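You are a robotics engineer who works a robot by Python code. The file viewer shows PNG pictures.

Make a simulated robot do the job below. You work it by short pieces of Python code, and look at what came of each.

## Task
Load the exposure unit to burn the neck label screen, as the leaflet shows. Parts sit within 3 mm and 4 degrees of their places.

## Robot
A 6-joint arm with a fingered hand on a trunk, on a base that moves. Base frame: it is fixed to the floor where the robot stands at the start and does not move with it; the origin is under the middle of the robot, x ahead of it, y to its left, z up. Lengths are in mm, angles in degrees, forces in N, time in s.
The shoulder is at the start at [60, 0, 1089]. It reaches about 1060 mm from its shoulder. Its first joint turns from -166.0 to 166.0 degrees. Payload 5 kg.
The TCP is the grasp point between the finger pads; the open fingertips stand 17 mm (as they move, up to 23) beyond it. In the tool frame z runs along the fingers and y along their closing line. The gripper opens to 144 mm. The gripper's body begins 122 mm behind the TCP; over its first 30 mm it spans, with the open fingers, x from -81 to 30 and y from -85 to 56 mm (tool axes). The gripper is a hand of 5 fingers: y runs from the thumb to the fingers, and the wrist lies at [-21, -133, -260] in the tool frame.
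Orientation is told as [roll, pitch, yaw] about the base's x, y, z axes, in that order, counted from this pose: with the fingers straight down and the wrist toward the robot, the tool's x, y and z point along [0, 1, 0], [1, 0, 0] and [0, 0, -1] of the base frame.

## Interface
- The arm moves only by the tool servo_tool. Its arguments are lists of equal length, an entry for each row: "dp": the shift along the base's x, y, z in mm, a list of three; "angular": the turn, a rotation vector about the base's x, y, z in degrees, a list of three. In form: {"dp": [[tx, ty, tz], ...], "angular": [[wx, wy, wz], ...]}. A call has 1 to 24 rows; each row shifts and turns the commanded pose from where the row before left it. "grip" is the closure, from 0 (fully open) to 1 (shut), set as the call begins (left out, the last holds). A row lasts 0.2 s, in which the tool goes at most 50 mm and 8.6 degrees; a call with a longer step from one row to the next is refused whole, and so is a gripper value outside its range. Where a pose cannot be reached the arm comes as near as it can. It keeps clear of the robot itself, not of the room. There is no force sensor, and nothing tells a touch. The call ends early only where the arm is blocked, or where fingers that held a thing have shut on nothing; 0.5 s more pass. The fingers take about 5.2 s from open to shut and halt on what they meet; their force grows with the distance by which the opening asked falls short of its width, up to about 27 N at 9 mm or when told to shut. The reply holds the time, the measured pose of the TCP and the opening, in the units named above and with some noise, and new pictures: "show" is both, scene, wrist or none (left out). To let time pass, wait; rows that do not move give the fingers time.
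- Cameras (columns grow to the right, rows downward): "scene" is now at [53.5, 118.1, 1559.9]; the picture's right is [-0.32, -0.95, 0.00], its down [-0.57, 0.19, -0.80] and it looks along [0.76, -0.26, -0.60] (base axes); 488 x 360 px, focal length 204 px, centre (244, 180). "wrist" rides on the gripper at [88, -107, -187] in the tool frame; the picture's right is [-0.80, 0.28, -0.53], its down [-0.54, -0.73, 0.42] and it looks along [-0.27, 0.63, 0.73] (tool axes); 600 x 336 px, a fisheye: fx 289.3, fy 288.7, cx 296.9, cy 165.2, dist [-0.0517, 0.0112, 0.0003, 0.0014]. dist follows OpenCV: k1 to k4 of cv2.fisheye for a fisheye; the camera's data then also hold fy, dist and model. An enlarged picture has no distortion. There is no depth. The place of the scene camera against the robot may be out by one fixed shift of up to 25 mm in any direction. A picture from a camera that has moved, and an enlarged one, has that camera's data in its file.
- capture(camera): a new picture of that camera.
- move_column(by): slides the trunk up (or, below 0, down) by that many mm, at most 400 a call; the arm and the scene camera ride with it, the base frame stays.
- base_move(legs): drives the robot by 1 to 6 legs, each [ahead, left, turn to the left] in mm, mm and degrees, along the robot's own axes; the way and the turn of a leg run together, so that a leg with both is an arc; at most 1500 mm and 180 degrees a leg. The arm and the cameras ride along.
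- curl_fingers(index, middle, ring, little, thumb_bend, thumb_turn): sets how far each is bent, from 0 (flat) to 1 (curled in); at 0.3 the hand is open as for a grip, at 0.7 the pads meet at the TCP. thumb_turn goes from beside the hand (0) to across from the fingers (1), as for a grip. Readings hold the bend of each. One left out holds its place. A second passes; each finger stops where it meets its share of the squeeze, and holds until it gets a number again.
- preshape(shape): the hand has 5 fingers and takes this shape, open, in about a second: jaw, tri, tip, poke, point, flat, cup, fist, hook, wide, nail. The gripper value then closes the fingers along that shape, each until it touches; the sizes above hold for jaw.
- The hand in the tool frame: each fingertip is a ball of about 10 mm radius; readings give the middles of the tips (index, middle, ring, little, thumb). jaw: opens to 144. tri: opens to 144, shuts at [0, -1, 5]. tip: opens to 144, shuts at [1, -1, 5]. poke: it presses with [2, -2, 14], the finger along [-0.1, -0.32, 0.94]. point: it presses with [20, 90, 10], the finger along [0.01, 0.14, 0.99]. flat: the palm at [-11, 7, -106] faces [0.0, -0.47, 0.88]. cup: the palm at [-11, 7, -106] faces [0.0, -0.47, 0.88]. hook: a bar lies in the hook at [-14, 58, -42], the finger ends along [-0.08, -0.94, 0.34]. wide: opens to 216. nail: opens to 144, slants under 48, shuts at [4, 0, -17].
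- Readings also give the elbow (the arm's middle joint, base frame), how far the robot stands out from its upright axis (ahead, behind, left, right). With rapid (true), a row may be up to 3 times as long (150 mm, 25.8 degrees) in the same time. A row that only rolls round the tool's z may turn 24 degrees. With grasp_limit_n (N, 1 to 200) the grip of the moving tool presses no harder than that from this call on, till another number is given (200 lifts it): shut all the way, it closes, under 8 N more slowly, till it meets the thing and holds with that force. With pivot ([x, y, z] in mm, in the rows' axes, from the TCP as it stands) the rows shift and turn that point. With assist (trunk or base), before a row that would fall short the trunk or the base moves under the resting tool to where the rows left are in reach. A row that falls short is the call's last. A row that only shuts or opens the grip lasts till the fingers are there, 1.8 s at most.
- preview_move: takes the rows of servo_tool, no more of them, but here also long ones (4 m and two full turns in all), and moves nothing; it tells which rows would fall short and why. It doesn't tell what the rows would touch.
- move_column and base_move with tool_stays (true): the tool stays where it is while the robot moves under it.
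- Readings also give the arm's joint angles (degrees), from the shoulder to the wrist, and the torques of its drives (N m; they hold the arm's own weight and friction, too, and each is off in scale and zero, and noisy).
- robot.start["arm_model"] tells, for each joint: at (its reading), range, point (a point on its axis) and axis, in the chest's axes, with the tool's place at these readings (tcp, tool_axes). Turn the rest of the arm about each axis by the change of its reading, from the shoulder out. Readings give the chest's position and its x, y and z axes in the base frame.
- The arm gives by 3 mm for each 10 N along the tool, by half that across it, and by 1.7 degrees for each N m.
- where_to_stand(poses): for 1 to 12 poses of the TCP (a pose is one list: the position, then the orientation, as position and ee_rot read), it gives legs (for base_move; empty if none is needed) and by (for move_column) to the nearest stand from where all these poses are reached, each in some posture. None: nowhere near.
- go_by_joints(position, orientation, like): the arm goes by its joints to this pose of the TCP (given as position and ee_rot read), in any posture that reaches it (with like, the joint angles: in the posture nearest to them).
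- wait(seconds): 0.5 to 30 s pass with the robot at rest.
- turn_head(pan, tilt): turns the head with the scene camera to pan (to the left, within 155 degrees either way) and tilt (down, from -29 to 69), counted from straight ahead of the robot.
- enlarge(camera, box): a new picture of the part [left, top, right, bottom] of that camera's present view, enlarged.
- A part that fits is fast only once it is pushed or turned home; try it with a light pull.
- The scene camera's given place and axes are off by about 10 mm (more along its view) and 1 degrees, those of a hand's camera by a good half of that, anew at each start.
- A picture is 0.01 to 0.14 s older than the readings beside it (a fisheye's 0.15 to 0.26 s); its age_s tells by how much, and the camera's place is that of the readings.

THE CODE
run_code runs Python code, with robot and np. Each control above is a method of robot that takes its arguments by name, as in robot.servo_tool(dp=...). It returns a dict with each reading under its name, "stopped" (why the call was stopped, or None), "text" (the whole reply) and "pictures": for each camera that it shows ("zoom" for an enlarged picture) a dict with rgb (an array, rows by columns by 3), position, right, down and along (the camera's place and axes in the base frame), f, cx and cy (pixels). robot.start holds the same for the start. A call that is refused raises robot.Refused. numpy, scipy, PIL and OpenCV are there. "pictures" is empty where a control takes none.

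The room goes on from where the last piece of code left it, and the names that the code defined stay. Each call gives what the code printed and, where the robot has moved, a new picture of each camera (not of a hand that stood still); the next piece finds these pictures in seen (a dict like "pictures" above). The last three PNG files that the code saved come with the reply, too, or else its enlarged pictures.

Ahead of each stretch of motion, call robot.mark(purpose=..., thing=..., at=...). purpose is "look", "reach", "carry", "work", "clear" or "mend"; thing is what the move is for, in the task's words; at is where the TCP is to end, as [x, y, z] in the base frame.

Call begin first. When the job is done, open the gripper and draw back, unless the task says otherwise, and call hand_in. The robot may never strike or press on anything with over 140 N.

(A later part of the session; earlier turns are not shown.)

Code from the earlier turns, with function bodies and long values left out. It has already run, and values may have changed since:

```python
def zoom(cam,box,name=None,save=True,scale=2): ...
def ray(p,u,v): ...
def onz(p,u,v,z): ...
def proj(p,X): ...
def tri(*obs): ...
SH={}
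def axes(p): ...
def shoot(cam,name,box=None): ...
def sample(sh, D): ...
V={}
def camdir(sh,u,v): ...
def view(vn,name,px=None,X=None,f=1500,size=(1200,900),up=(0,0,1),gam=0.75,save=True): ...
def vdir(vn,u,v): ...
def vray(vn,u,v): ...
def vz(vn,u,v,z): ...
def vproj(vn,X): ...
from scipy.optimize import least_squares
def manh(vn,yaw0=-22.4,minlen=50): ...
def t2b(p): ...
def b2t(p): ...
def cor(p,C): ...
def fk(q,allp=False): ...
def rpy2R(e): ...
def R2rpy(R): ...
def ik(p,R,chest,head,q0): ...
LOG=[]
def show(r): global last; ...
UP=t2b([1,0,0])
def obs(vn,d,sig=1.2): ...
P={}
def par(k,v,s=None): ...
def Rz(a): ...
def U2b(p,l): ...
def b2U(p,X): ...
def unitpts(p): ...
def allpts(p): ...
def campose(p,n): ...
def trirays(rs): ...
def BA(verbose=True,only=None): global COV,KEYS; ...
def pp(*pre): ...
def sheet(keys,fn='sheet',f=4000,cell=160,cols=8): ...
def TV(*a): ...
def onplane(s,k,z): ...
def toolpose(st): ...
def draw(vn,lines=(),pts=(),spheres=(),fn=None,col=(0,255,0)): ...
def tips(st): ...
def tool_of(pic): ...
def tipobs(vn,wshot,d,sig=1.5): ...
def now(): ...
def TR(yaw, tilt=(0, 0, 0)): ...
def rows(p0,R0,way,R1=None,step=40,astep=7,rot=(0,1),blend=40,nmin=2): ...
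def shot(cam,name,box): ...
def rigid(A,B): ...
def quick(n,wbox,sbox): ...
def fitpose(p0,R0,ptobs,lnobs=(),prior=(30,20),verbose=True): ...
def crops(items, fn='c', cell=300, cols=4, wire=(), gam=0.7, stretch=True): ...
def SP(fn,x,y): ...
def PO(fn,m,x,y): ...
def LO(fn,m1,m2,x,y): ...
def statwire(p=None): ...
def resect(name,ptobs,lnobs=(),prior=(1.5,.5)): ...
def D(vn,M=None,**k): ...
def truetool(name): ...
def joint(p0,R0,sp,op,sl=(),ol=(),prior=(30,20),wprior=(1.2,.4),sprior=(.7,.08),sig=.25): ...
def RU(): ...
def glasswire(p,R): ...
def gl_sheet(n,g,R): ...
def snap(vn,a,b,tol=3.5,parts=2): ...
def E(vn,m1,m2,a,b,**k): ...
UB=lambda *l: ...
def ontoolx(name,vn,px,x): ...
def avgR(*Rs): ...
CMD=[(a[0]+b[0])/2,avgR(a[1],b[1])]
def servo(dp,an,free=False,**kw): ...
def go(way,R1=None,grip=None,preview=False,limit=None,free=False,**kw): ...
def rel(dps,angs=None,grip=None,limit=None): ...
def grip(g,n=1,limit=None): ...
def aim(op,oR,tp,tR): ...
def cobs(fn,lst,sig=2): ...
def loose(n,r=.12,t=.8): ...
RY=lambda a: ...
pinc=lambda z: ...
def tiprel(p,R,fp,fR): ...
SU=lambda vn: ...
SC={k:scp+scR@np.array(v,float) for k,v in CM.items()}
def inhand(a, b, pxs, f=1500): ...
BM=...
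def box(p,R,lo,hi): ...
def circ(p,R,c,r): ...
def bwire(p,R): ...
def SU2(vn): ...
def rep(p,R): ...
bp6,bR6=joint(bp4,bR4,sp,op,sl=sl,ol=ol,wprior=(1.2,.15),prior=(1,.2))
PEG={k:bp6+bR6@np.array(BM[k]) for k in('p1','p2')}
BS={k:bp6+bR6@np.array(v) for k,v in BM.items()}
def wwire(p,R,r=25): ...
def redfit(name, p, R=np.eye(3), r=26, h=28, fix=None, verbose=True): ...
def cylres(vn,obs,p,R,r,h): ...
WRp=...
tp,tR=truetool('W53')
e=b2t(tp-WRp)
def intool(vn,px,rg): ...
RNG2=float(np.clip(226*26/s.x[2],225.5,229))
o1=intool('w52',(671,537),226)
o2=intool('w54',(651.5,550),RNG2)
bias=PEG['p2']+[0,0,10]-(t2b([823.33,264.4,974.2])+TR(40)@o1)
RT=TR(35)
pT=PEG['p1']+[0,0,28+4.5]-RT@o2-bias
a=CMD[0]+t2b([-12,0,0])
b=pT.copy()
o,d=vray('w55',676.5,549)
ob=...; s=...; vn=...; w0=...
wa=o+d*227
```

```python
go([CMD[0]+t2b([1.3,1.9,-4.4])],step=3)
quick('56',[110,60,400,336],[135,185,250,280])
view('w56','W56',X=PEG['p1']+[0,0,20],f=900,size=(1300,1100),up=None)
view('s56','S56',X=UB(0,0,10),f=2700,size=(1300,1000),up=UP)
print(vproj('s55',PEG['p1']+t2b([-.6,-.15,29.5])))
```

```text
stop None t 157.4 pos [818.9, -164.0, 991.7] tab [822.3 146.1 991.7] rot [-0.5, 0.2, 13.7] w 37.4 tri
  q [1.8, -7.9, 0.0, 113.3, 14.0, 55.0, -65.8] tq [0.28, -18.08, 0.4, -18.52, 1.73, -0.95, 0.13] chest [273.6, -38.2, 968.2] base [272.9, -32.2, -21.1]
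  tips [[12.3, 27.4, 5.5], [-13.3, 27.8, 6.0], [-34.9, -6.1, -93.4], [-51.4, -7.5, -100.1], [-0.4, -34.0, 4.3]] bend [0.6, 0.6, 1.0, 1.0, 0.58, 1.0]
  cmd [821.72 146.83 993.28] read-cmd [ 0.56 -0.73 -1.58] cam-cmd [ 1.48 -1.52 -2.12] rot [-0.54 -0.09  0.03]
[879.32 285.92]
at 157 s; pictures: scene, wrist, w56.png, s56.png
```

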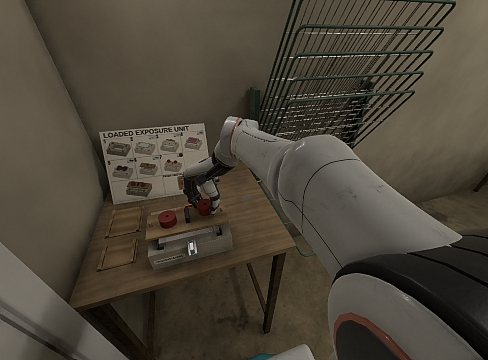

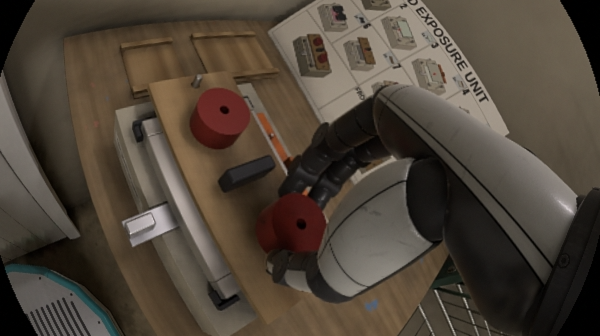

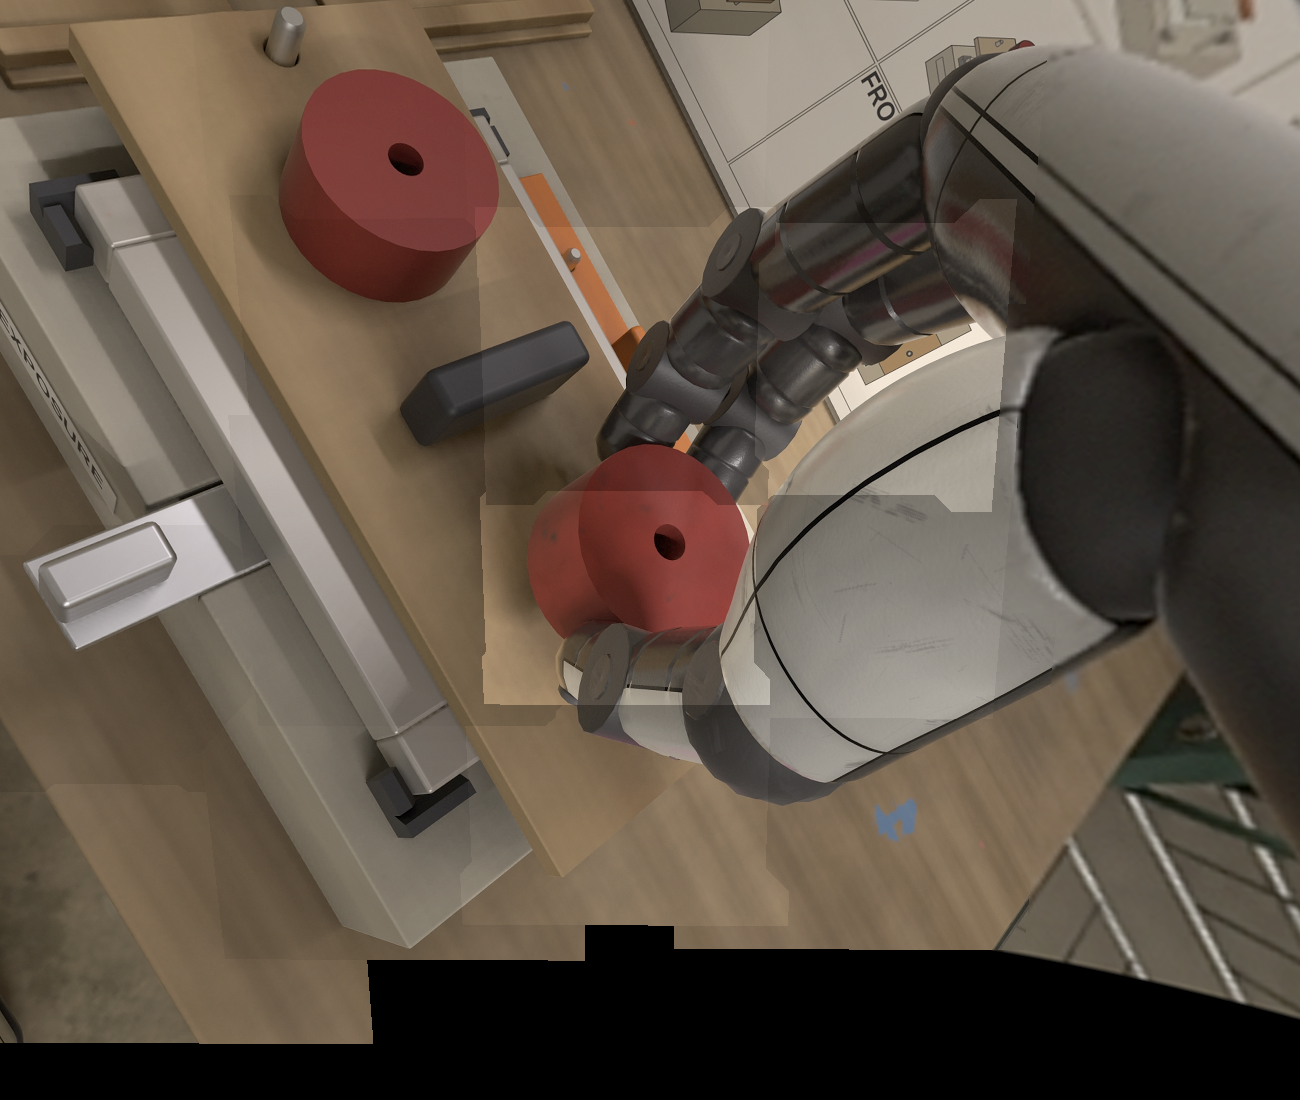

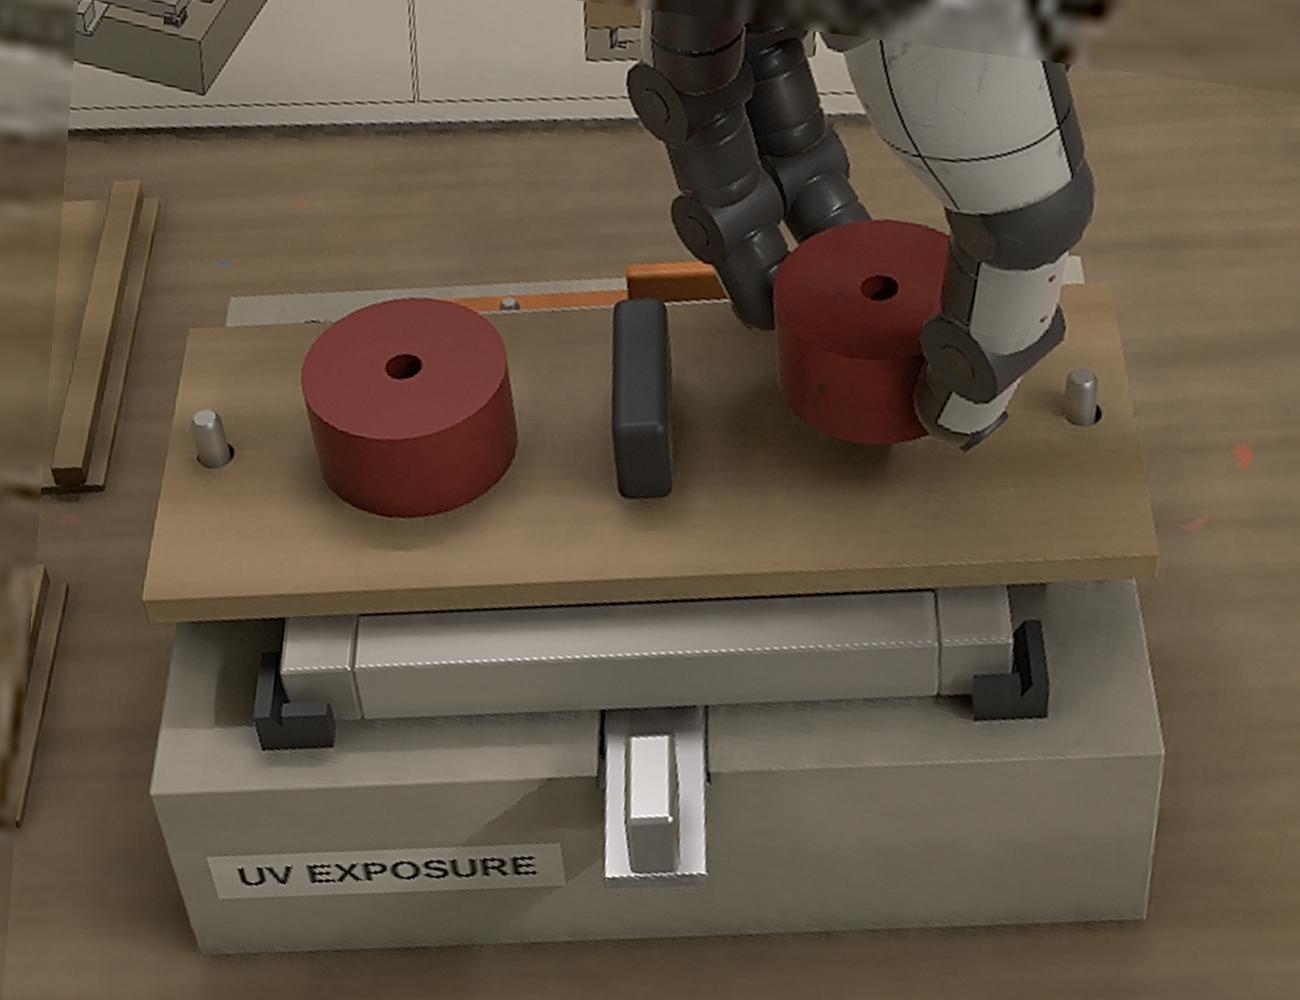

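```python
resect('W56',D('w56',uFR=(410,948),uFRb=(343,926),uBL=(493,57),dowL=(292,15),pinL=(575,253))+D('w56',SC,cFL=(77,185),cFR=(430,795))+D('w56',BS,BL=(71,26),FL=(563,877)),E('w56','uFR','uBR',(420,940),(525,855))+E('w56',BS['FL'],BS['FR'],(574,868),(682,780))+E('w56',BS['FR'],BS['BR'],(504,175),(620,381)),prior=(1.5,.15))
o,d=vray('w56',669.5,542);err=b2t(o+d*226.7-PEG['p1']);print(err)
if np.hypot(*err[:2])<1.2:
    r=rel([[-err[0]*.5,-err[1]*.5,-.6],[0,0,-1.2],[0,0,-1.5],[0,0,-1.8],[0,0,-1.4]])
    dz=(r['position'][2]+LOG[-1]['cam'][0][2])/2-CMD[0][2]
    if dz<1.0 and r['joint torques'][3]<-16.3:
        go([CMD[0]+[0,0,-(err[2]-6.5-10+1.2)]],step=4)
    quick('57',[110,60,400,336],[135,185,250,280])
    view('w57','W57',X=PEG['p1']+[0,0,0],f=800,size=(1300,1100),up=None)
    view('s57','S57',X=UB(0,0,10),f=2700,size=(1300,1000),up=UP)
    print(vproj('s55',PEG['p1']+[0,0,9.7]))
```

```text
W56 shift [-2.01 -0.04  2.14 -0.05 -0.05  0.05] res [0.5 0.2 0.3 0.4 0.4 0.6 0.3 0.4 0.2] [-0.  -0.  -0.2 -0.2  0.3  0.2]
[-0.26 -0.44 29.06]
stop None t 158.8 pos [820.3, -163.9, 985.8] tab [823.5 146.7 985.8] rot [-0.5, 0.2, 13.6] w 37.4 tri
  q [1.8, -7.7, 0.0, 113.9, 14.7, 54.0, -66.1] tq [0.65, -18.41, 0.44, -18.02, 1.75, -0.88, 0.11] chest [273.6, -38.2, 968.2] base [272.9, -32.2, -21.1]
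  tips [[12.3, 27.4, 5.5], [-13.3, 27.8, 6.0], [-34.9, -6.1, -93.4], [-51.4, -7.5, -100.1], [-0.4, -34.0, 4.3]] bend [0.6, 0.6, 1.0, 1.0, 0.58, 1.0]
  cmd [821.85 147.05 986.78] read-cmd [ 1.7  -0.34 -0.98] cam-cmd [ 1.06 -1.35 -0.59] rot [-0.53 -0.12  0.02]
stop None t 160.1 pos [818.5, -163.5, 974.1] tab [821.7 146.4 974.1] rot [-0.6, 0.1, 13.7] w 37.5 tri
  q [1.9, -7.4, 0.0, 115.4, 16.3, 52.2, -67.0] tq [0.82, -16.63, 0.79, -17.22, 1.37, -0.98, -0.15] chest [273.4, -38.1, 968.3] base [272.9, -32.2, -21.1]
  tips [[12.3, 27.4, 5.5], [-13.3, 27.8, 6.0], [-34.9, -6.1, -93.4], [-51.4, -7.5, -100.1], [-0.4, -34.0, 4.3]] bend [0.6, 0.6, 1.0, 1.0, 0.58, 1.0]
  cmd [821.85 147.05 973.02] read-cmd [-0.13 -0.63  1.08] cam-cmd [ 0.36 -1.3   1.18] rot [-0.55 -0.17  0.1 ]
[878.88 343.66]
at 160 s; pictures: scene, wrist, w57.png, s57.png
```

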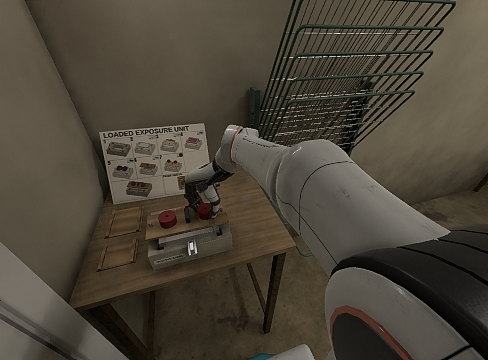

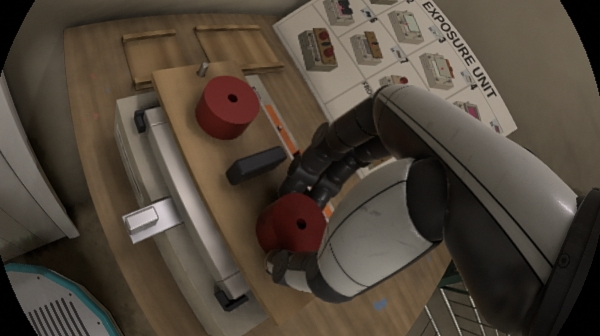

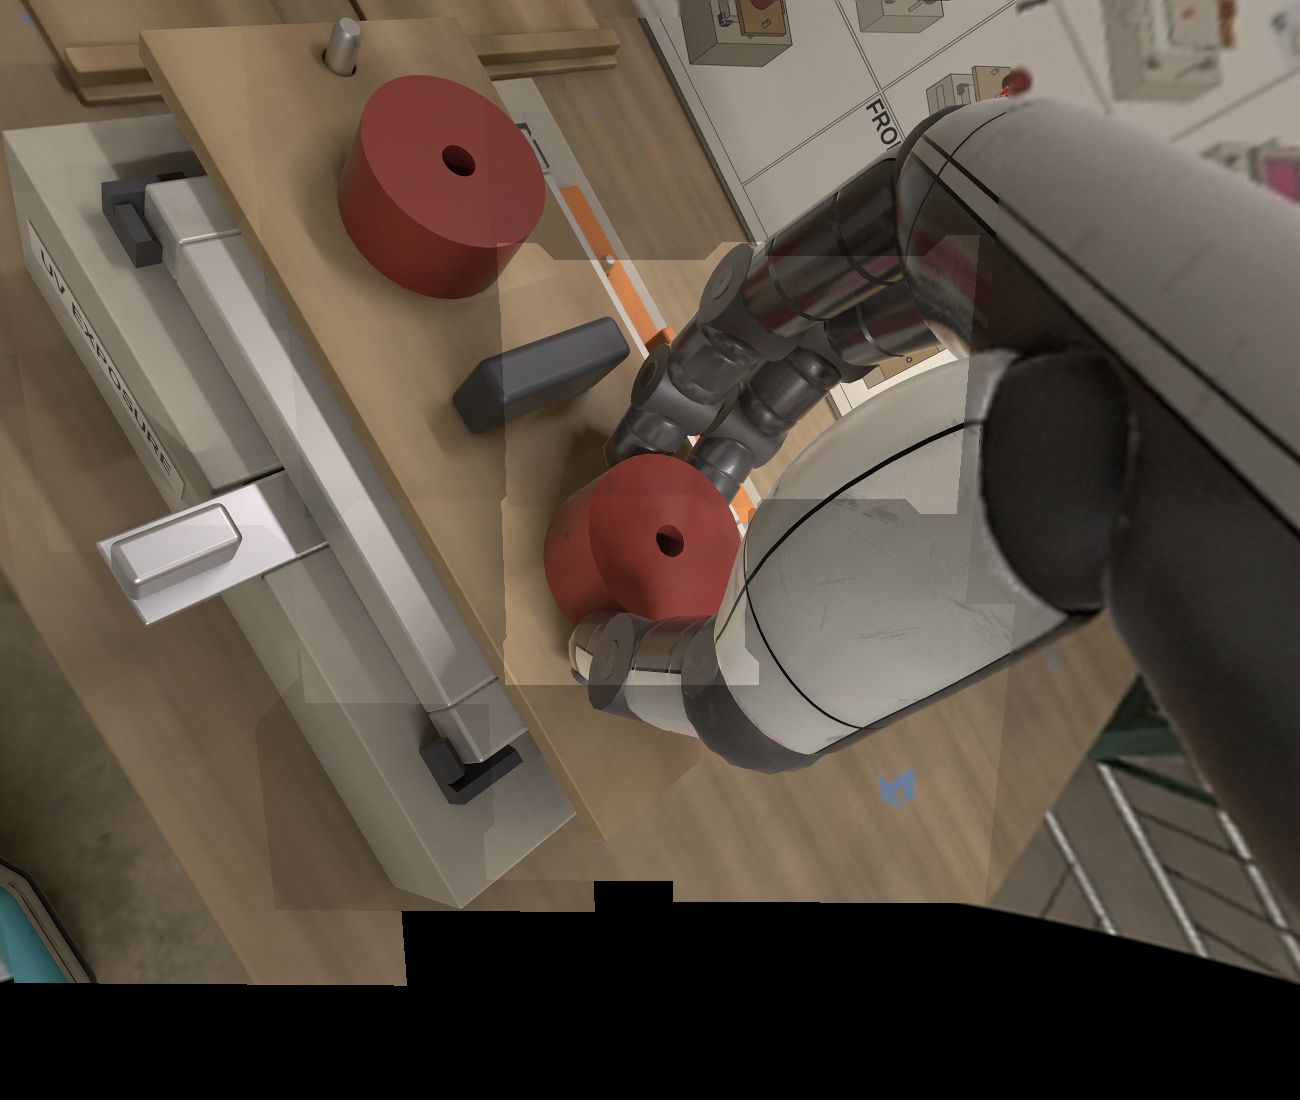

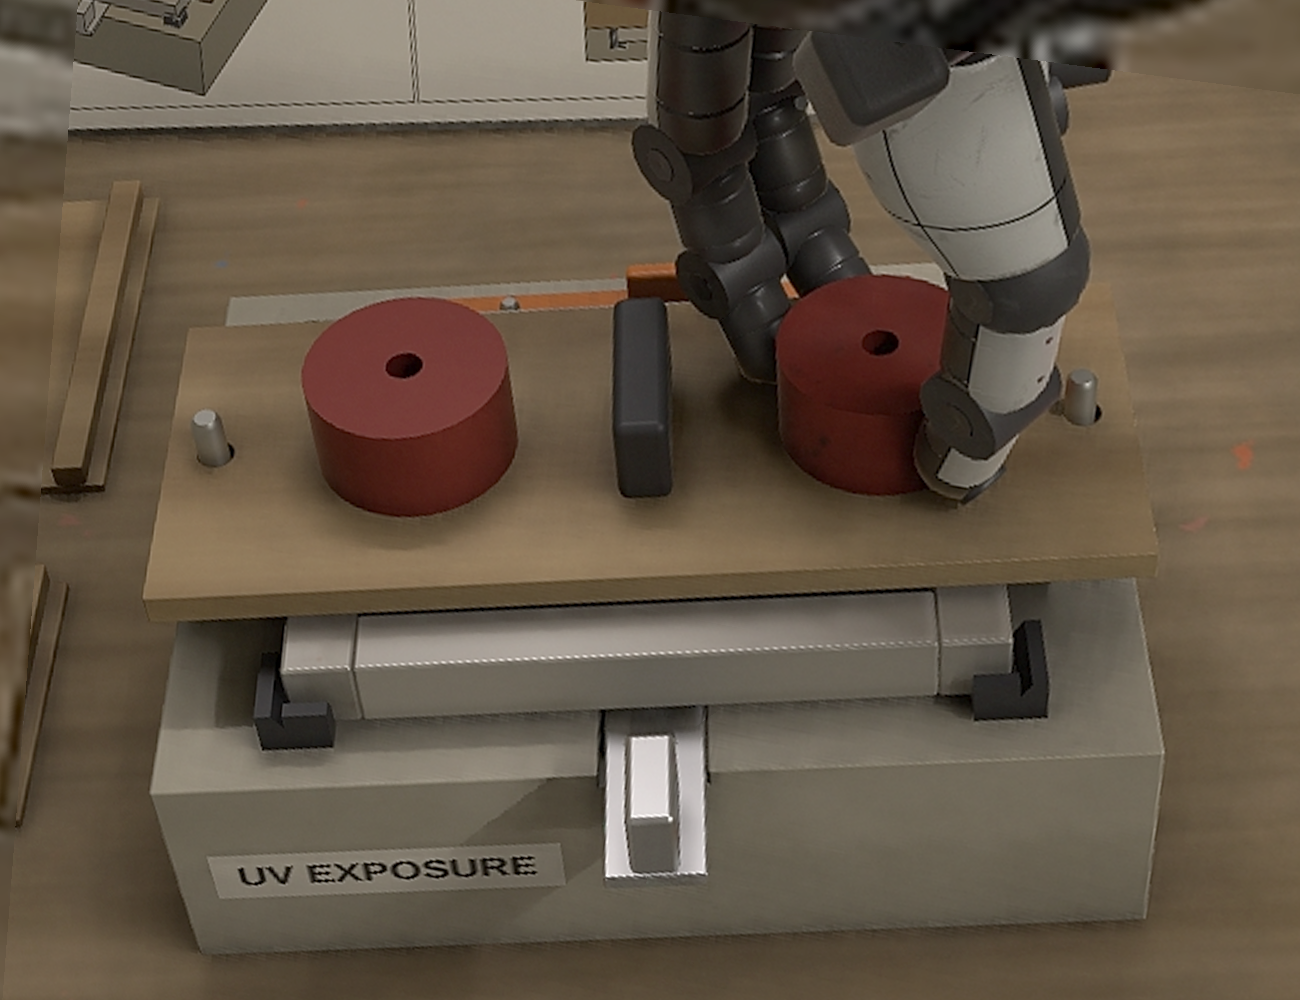

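```python
pE=t2b([790,90,1140])
robot.mark(purpose='clear',thing='weight',at=pE.tolist())
go([CMD[0]+[0,0,85],pE],preview=True,step=32,blend=35)
grip(1-65/144)
if LOG[-1]['width']>56:
    go([CMD[0]+[0,0,85],pE],grip=0.0,step=32,blend=35)
    quick('58',[110,60,400,336],[95,120,260,280])
    view('w58','W58',X=UB(0,0,20),f=1500,size=(1300,1100),up=UP)
    view('s58','S58',X=UB(0,0,10),f=2700,size=(1300,1000),up=UP)
```

```text
9 rows every row is in reach
stop None t 161.8 pos [819.0, -163.3, 973.0] tab [822.1 146.8 973. ] rot [-0.5, 0.2, 13.6] w 64.7 tri
  q [1.8, -7.3, 0.0, 115.5, 16.2, 52.0, -66.9] tq [0.64, -16.67, 0.86, -16.28, 1.45, -0.7, 0.04] chest [273.4, -38.2, 968.3] base [272.9, -32.2, -21.1]
  tips [[11.9, 41.7, 5.6], [-12.6, 42.1, 5.8], [-34.9, -10.5, -80.8], [-51.3, -12.1, -87.6], [-0.1, -44.0, 3.6]] bend [0.52, 0.52, 0.96, 0.96, 0.52, 1.0]
  cmd [821.85 147.05 973.02] read-cmd [ 0.27 -0.26 -0.02] cam-cmd [ 0.31 -0.99 -1.11] rot [-0.55 -0.06 -0.01]
stop None t 164.6 pos [769.4, -204.2, 1139.0] tab [ 790.9   90.6 1139. ] rot [-0.5, 0.2, 13.7] w 136.5 tri
  q [10.6, -11.9, 0.0, 96.6, 3.1, 82.3, -72.8] tq [-0.03, -13.81, 0.18, -16.19, 1.63, -0.62, 0.04] chest [273.3, -38.2, 968.3] base [272.9, -32.2, -21.1]
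  tips [[12.5, 81.3, 5.0], [-12.4, 82.0, 5.2], [-34.4, -10.1, -78.9], [-52.1, -11.2, -88.0], [-0.2, -82.8, 3.5]] bend [0.3, 0.3, 0.95, 0.96, 0.34, 0.97]
  cmd [ 790.   90. 1140.] read-cmd [ 0.86  0.61 -1.  ] cam-cmd [ 1.18 -1.39 -1.33] rot [-0.55 -0.07  0.04]
at 172 s; pictures: scene, wrist, w58.png, s58.png
```

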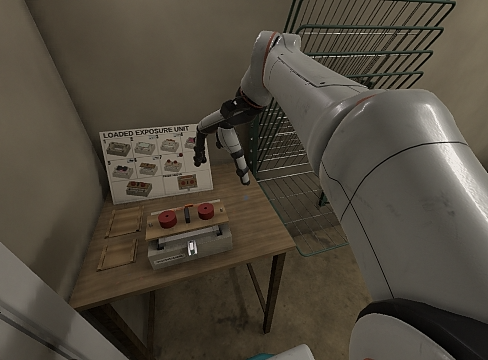

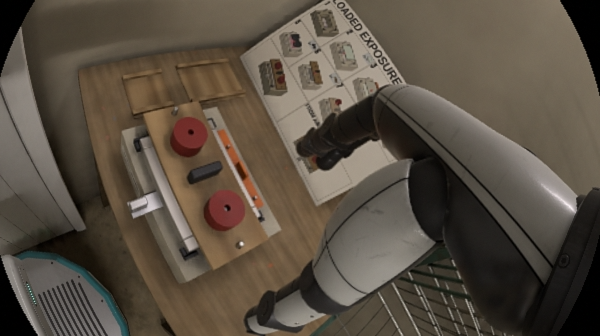

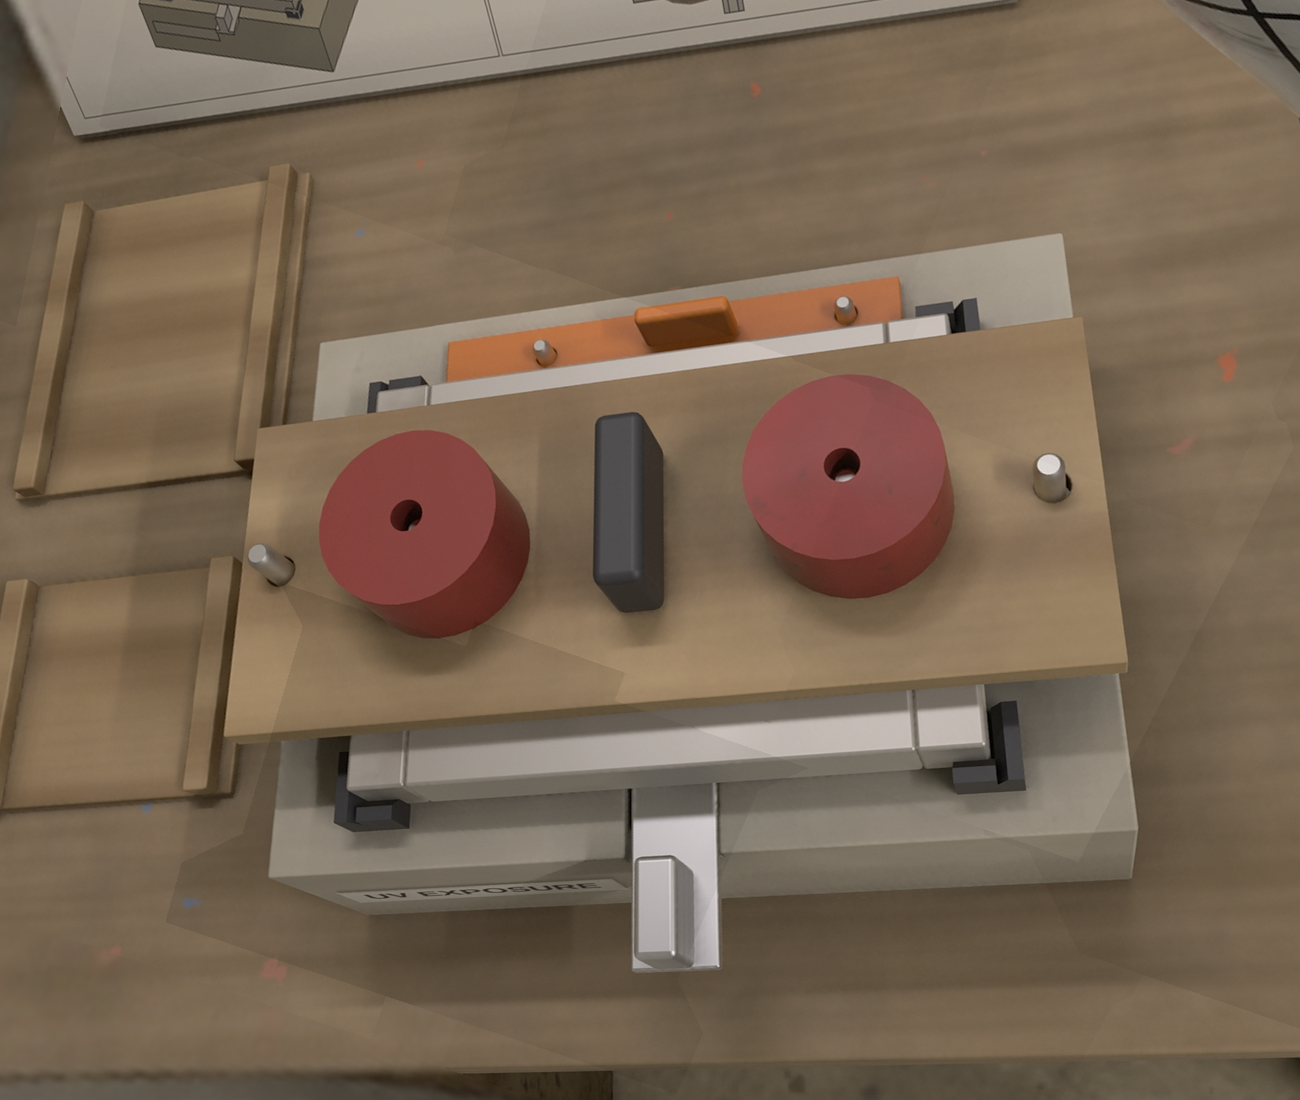

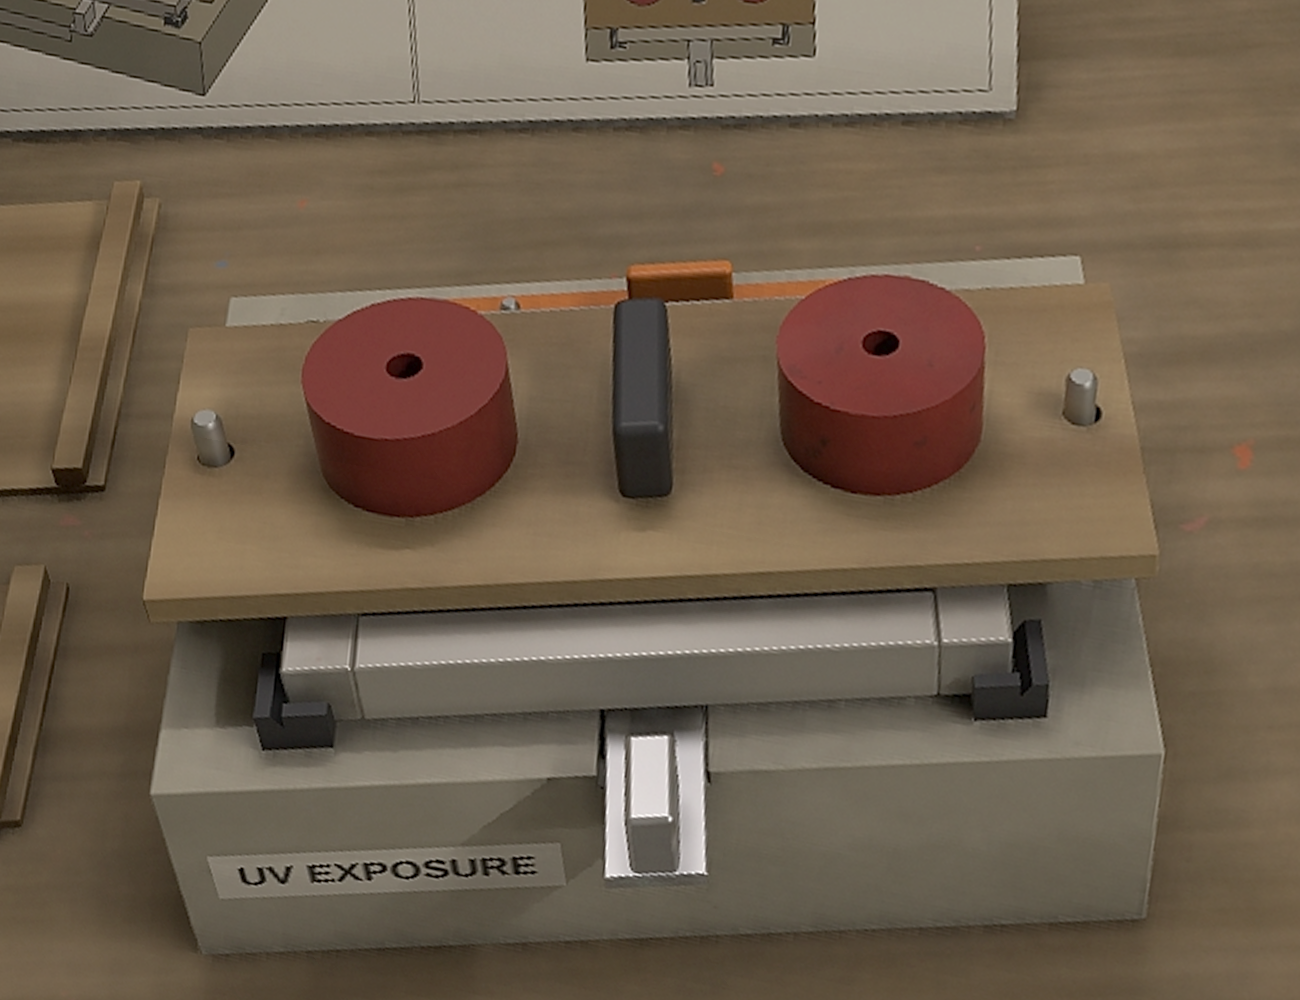

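```python
sp=D('s58',uFL=(151,795),uFR=(1165,752),uFLb=(203,953),uFRb=(1145,916),uBL=(230,297),uBR=(1080,256),dowL=(205.5,417),dowR=(1081.5,375.5))+D('w58',uFL=(270,877),uFR=(1138,829),uBL=(320,342),uBR=(1062,234),dowL=(258,552.5),dowR=(1048.5,464),pinL=(539.5,345.5),pinR=(843,302.5))
op=D('s58',BM,BL=(143,599),FL=(1159,554),FR=(1109,283),BR=(189,328))+D('w58',BM,BL=(224,737),FL=(1128,662),FR=(1082,317),BR=(259,429))
pb,Rb=joint(bp6,bR6,sp,op,wprior=(1.5,.15),prior=(3,1))
for k,a,b in [('p2',(404,365.5),(406,515)),('p1',(881,343),(842,465))]:
    w,e=trirays([vray('s58',*a),vray('w58',*b)]);print('weight top vs peg foot',((w-pb)@Rb-np.array(BM[k])+[0,0,18]).round(1),e)
for k,px in [('cFL',(348,789)),('cFR',(988,744)),('cBL',(378,391)),('cBR',(948,314))]:
    print(k,b2U(P,vz('w58',*px,SC[k][2])).round(1),b2U(P,SC[k]).round(1))
```

```text
S58 shift [-0.64  0.05  0.36  0.01  0.05 -0.01]
W58 shift [-1.58  0.98  1.08 -0.04 -0.1  -0.01]
pose [821.77 203.82 952.39] in unit [-0.73 -0.67 34.09] rpy [ 0.26 -0.23 90.22] sd [0.24 0.14 0.32 0.13 0.17 0.09]
 res [0.3 0.1 0.4 0.4 0.1 0.4 0.2 0.2 0.3 0.1 0.4 0.3 0.3 0.3 0.3 0.3 0.1 0.1
 0.1 0.2 0.1 0.1 0.2 0.1] []
weight top vs peg foot [-0.4  0.  28.2] [0.1, 0.1]
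weight top vs peg foot [-0.4  0.5 28.5] [0.1, 0.1]
cFL [-65.3  90.6  21.2] [-64.8  90.3  21.2]
cFR [-65.2 -89.7  21.4] [-65.1 -89.3  21.4]
cBL [64.6 91.2 21.1] [64.6 90.3 21.1]
cBR [ 63.9 -89.3  21.3] [ 64.3 -89.7  21.3]
at 172 s; pictures: none, as the robot has not moved
```

Request:
hand_in()

```text
Handed in.
```

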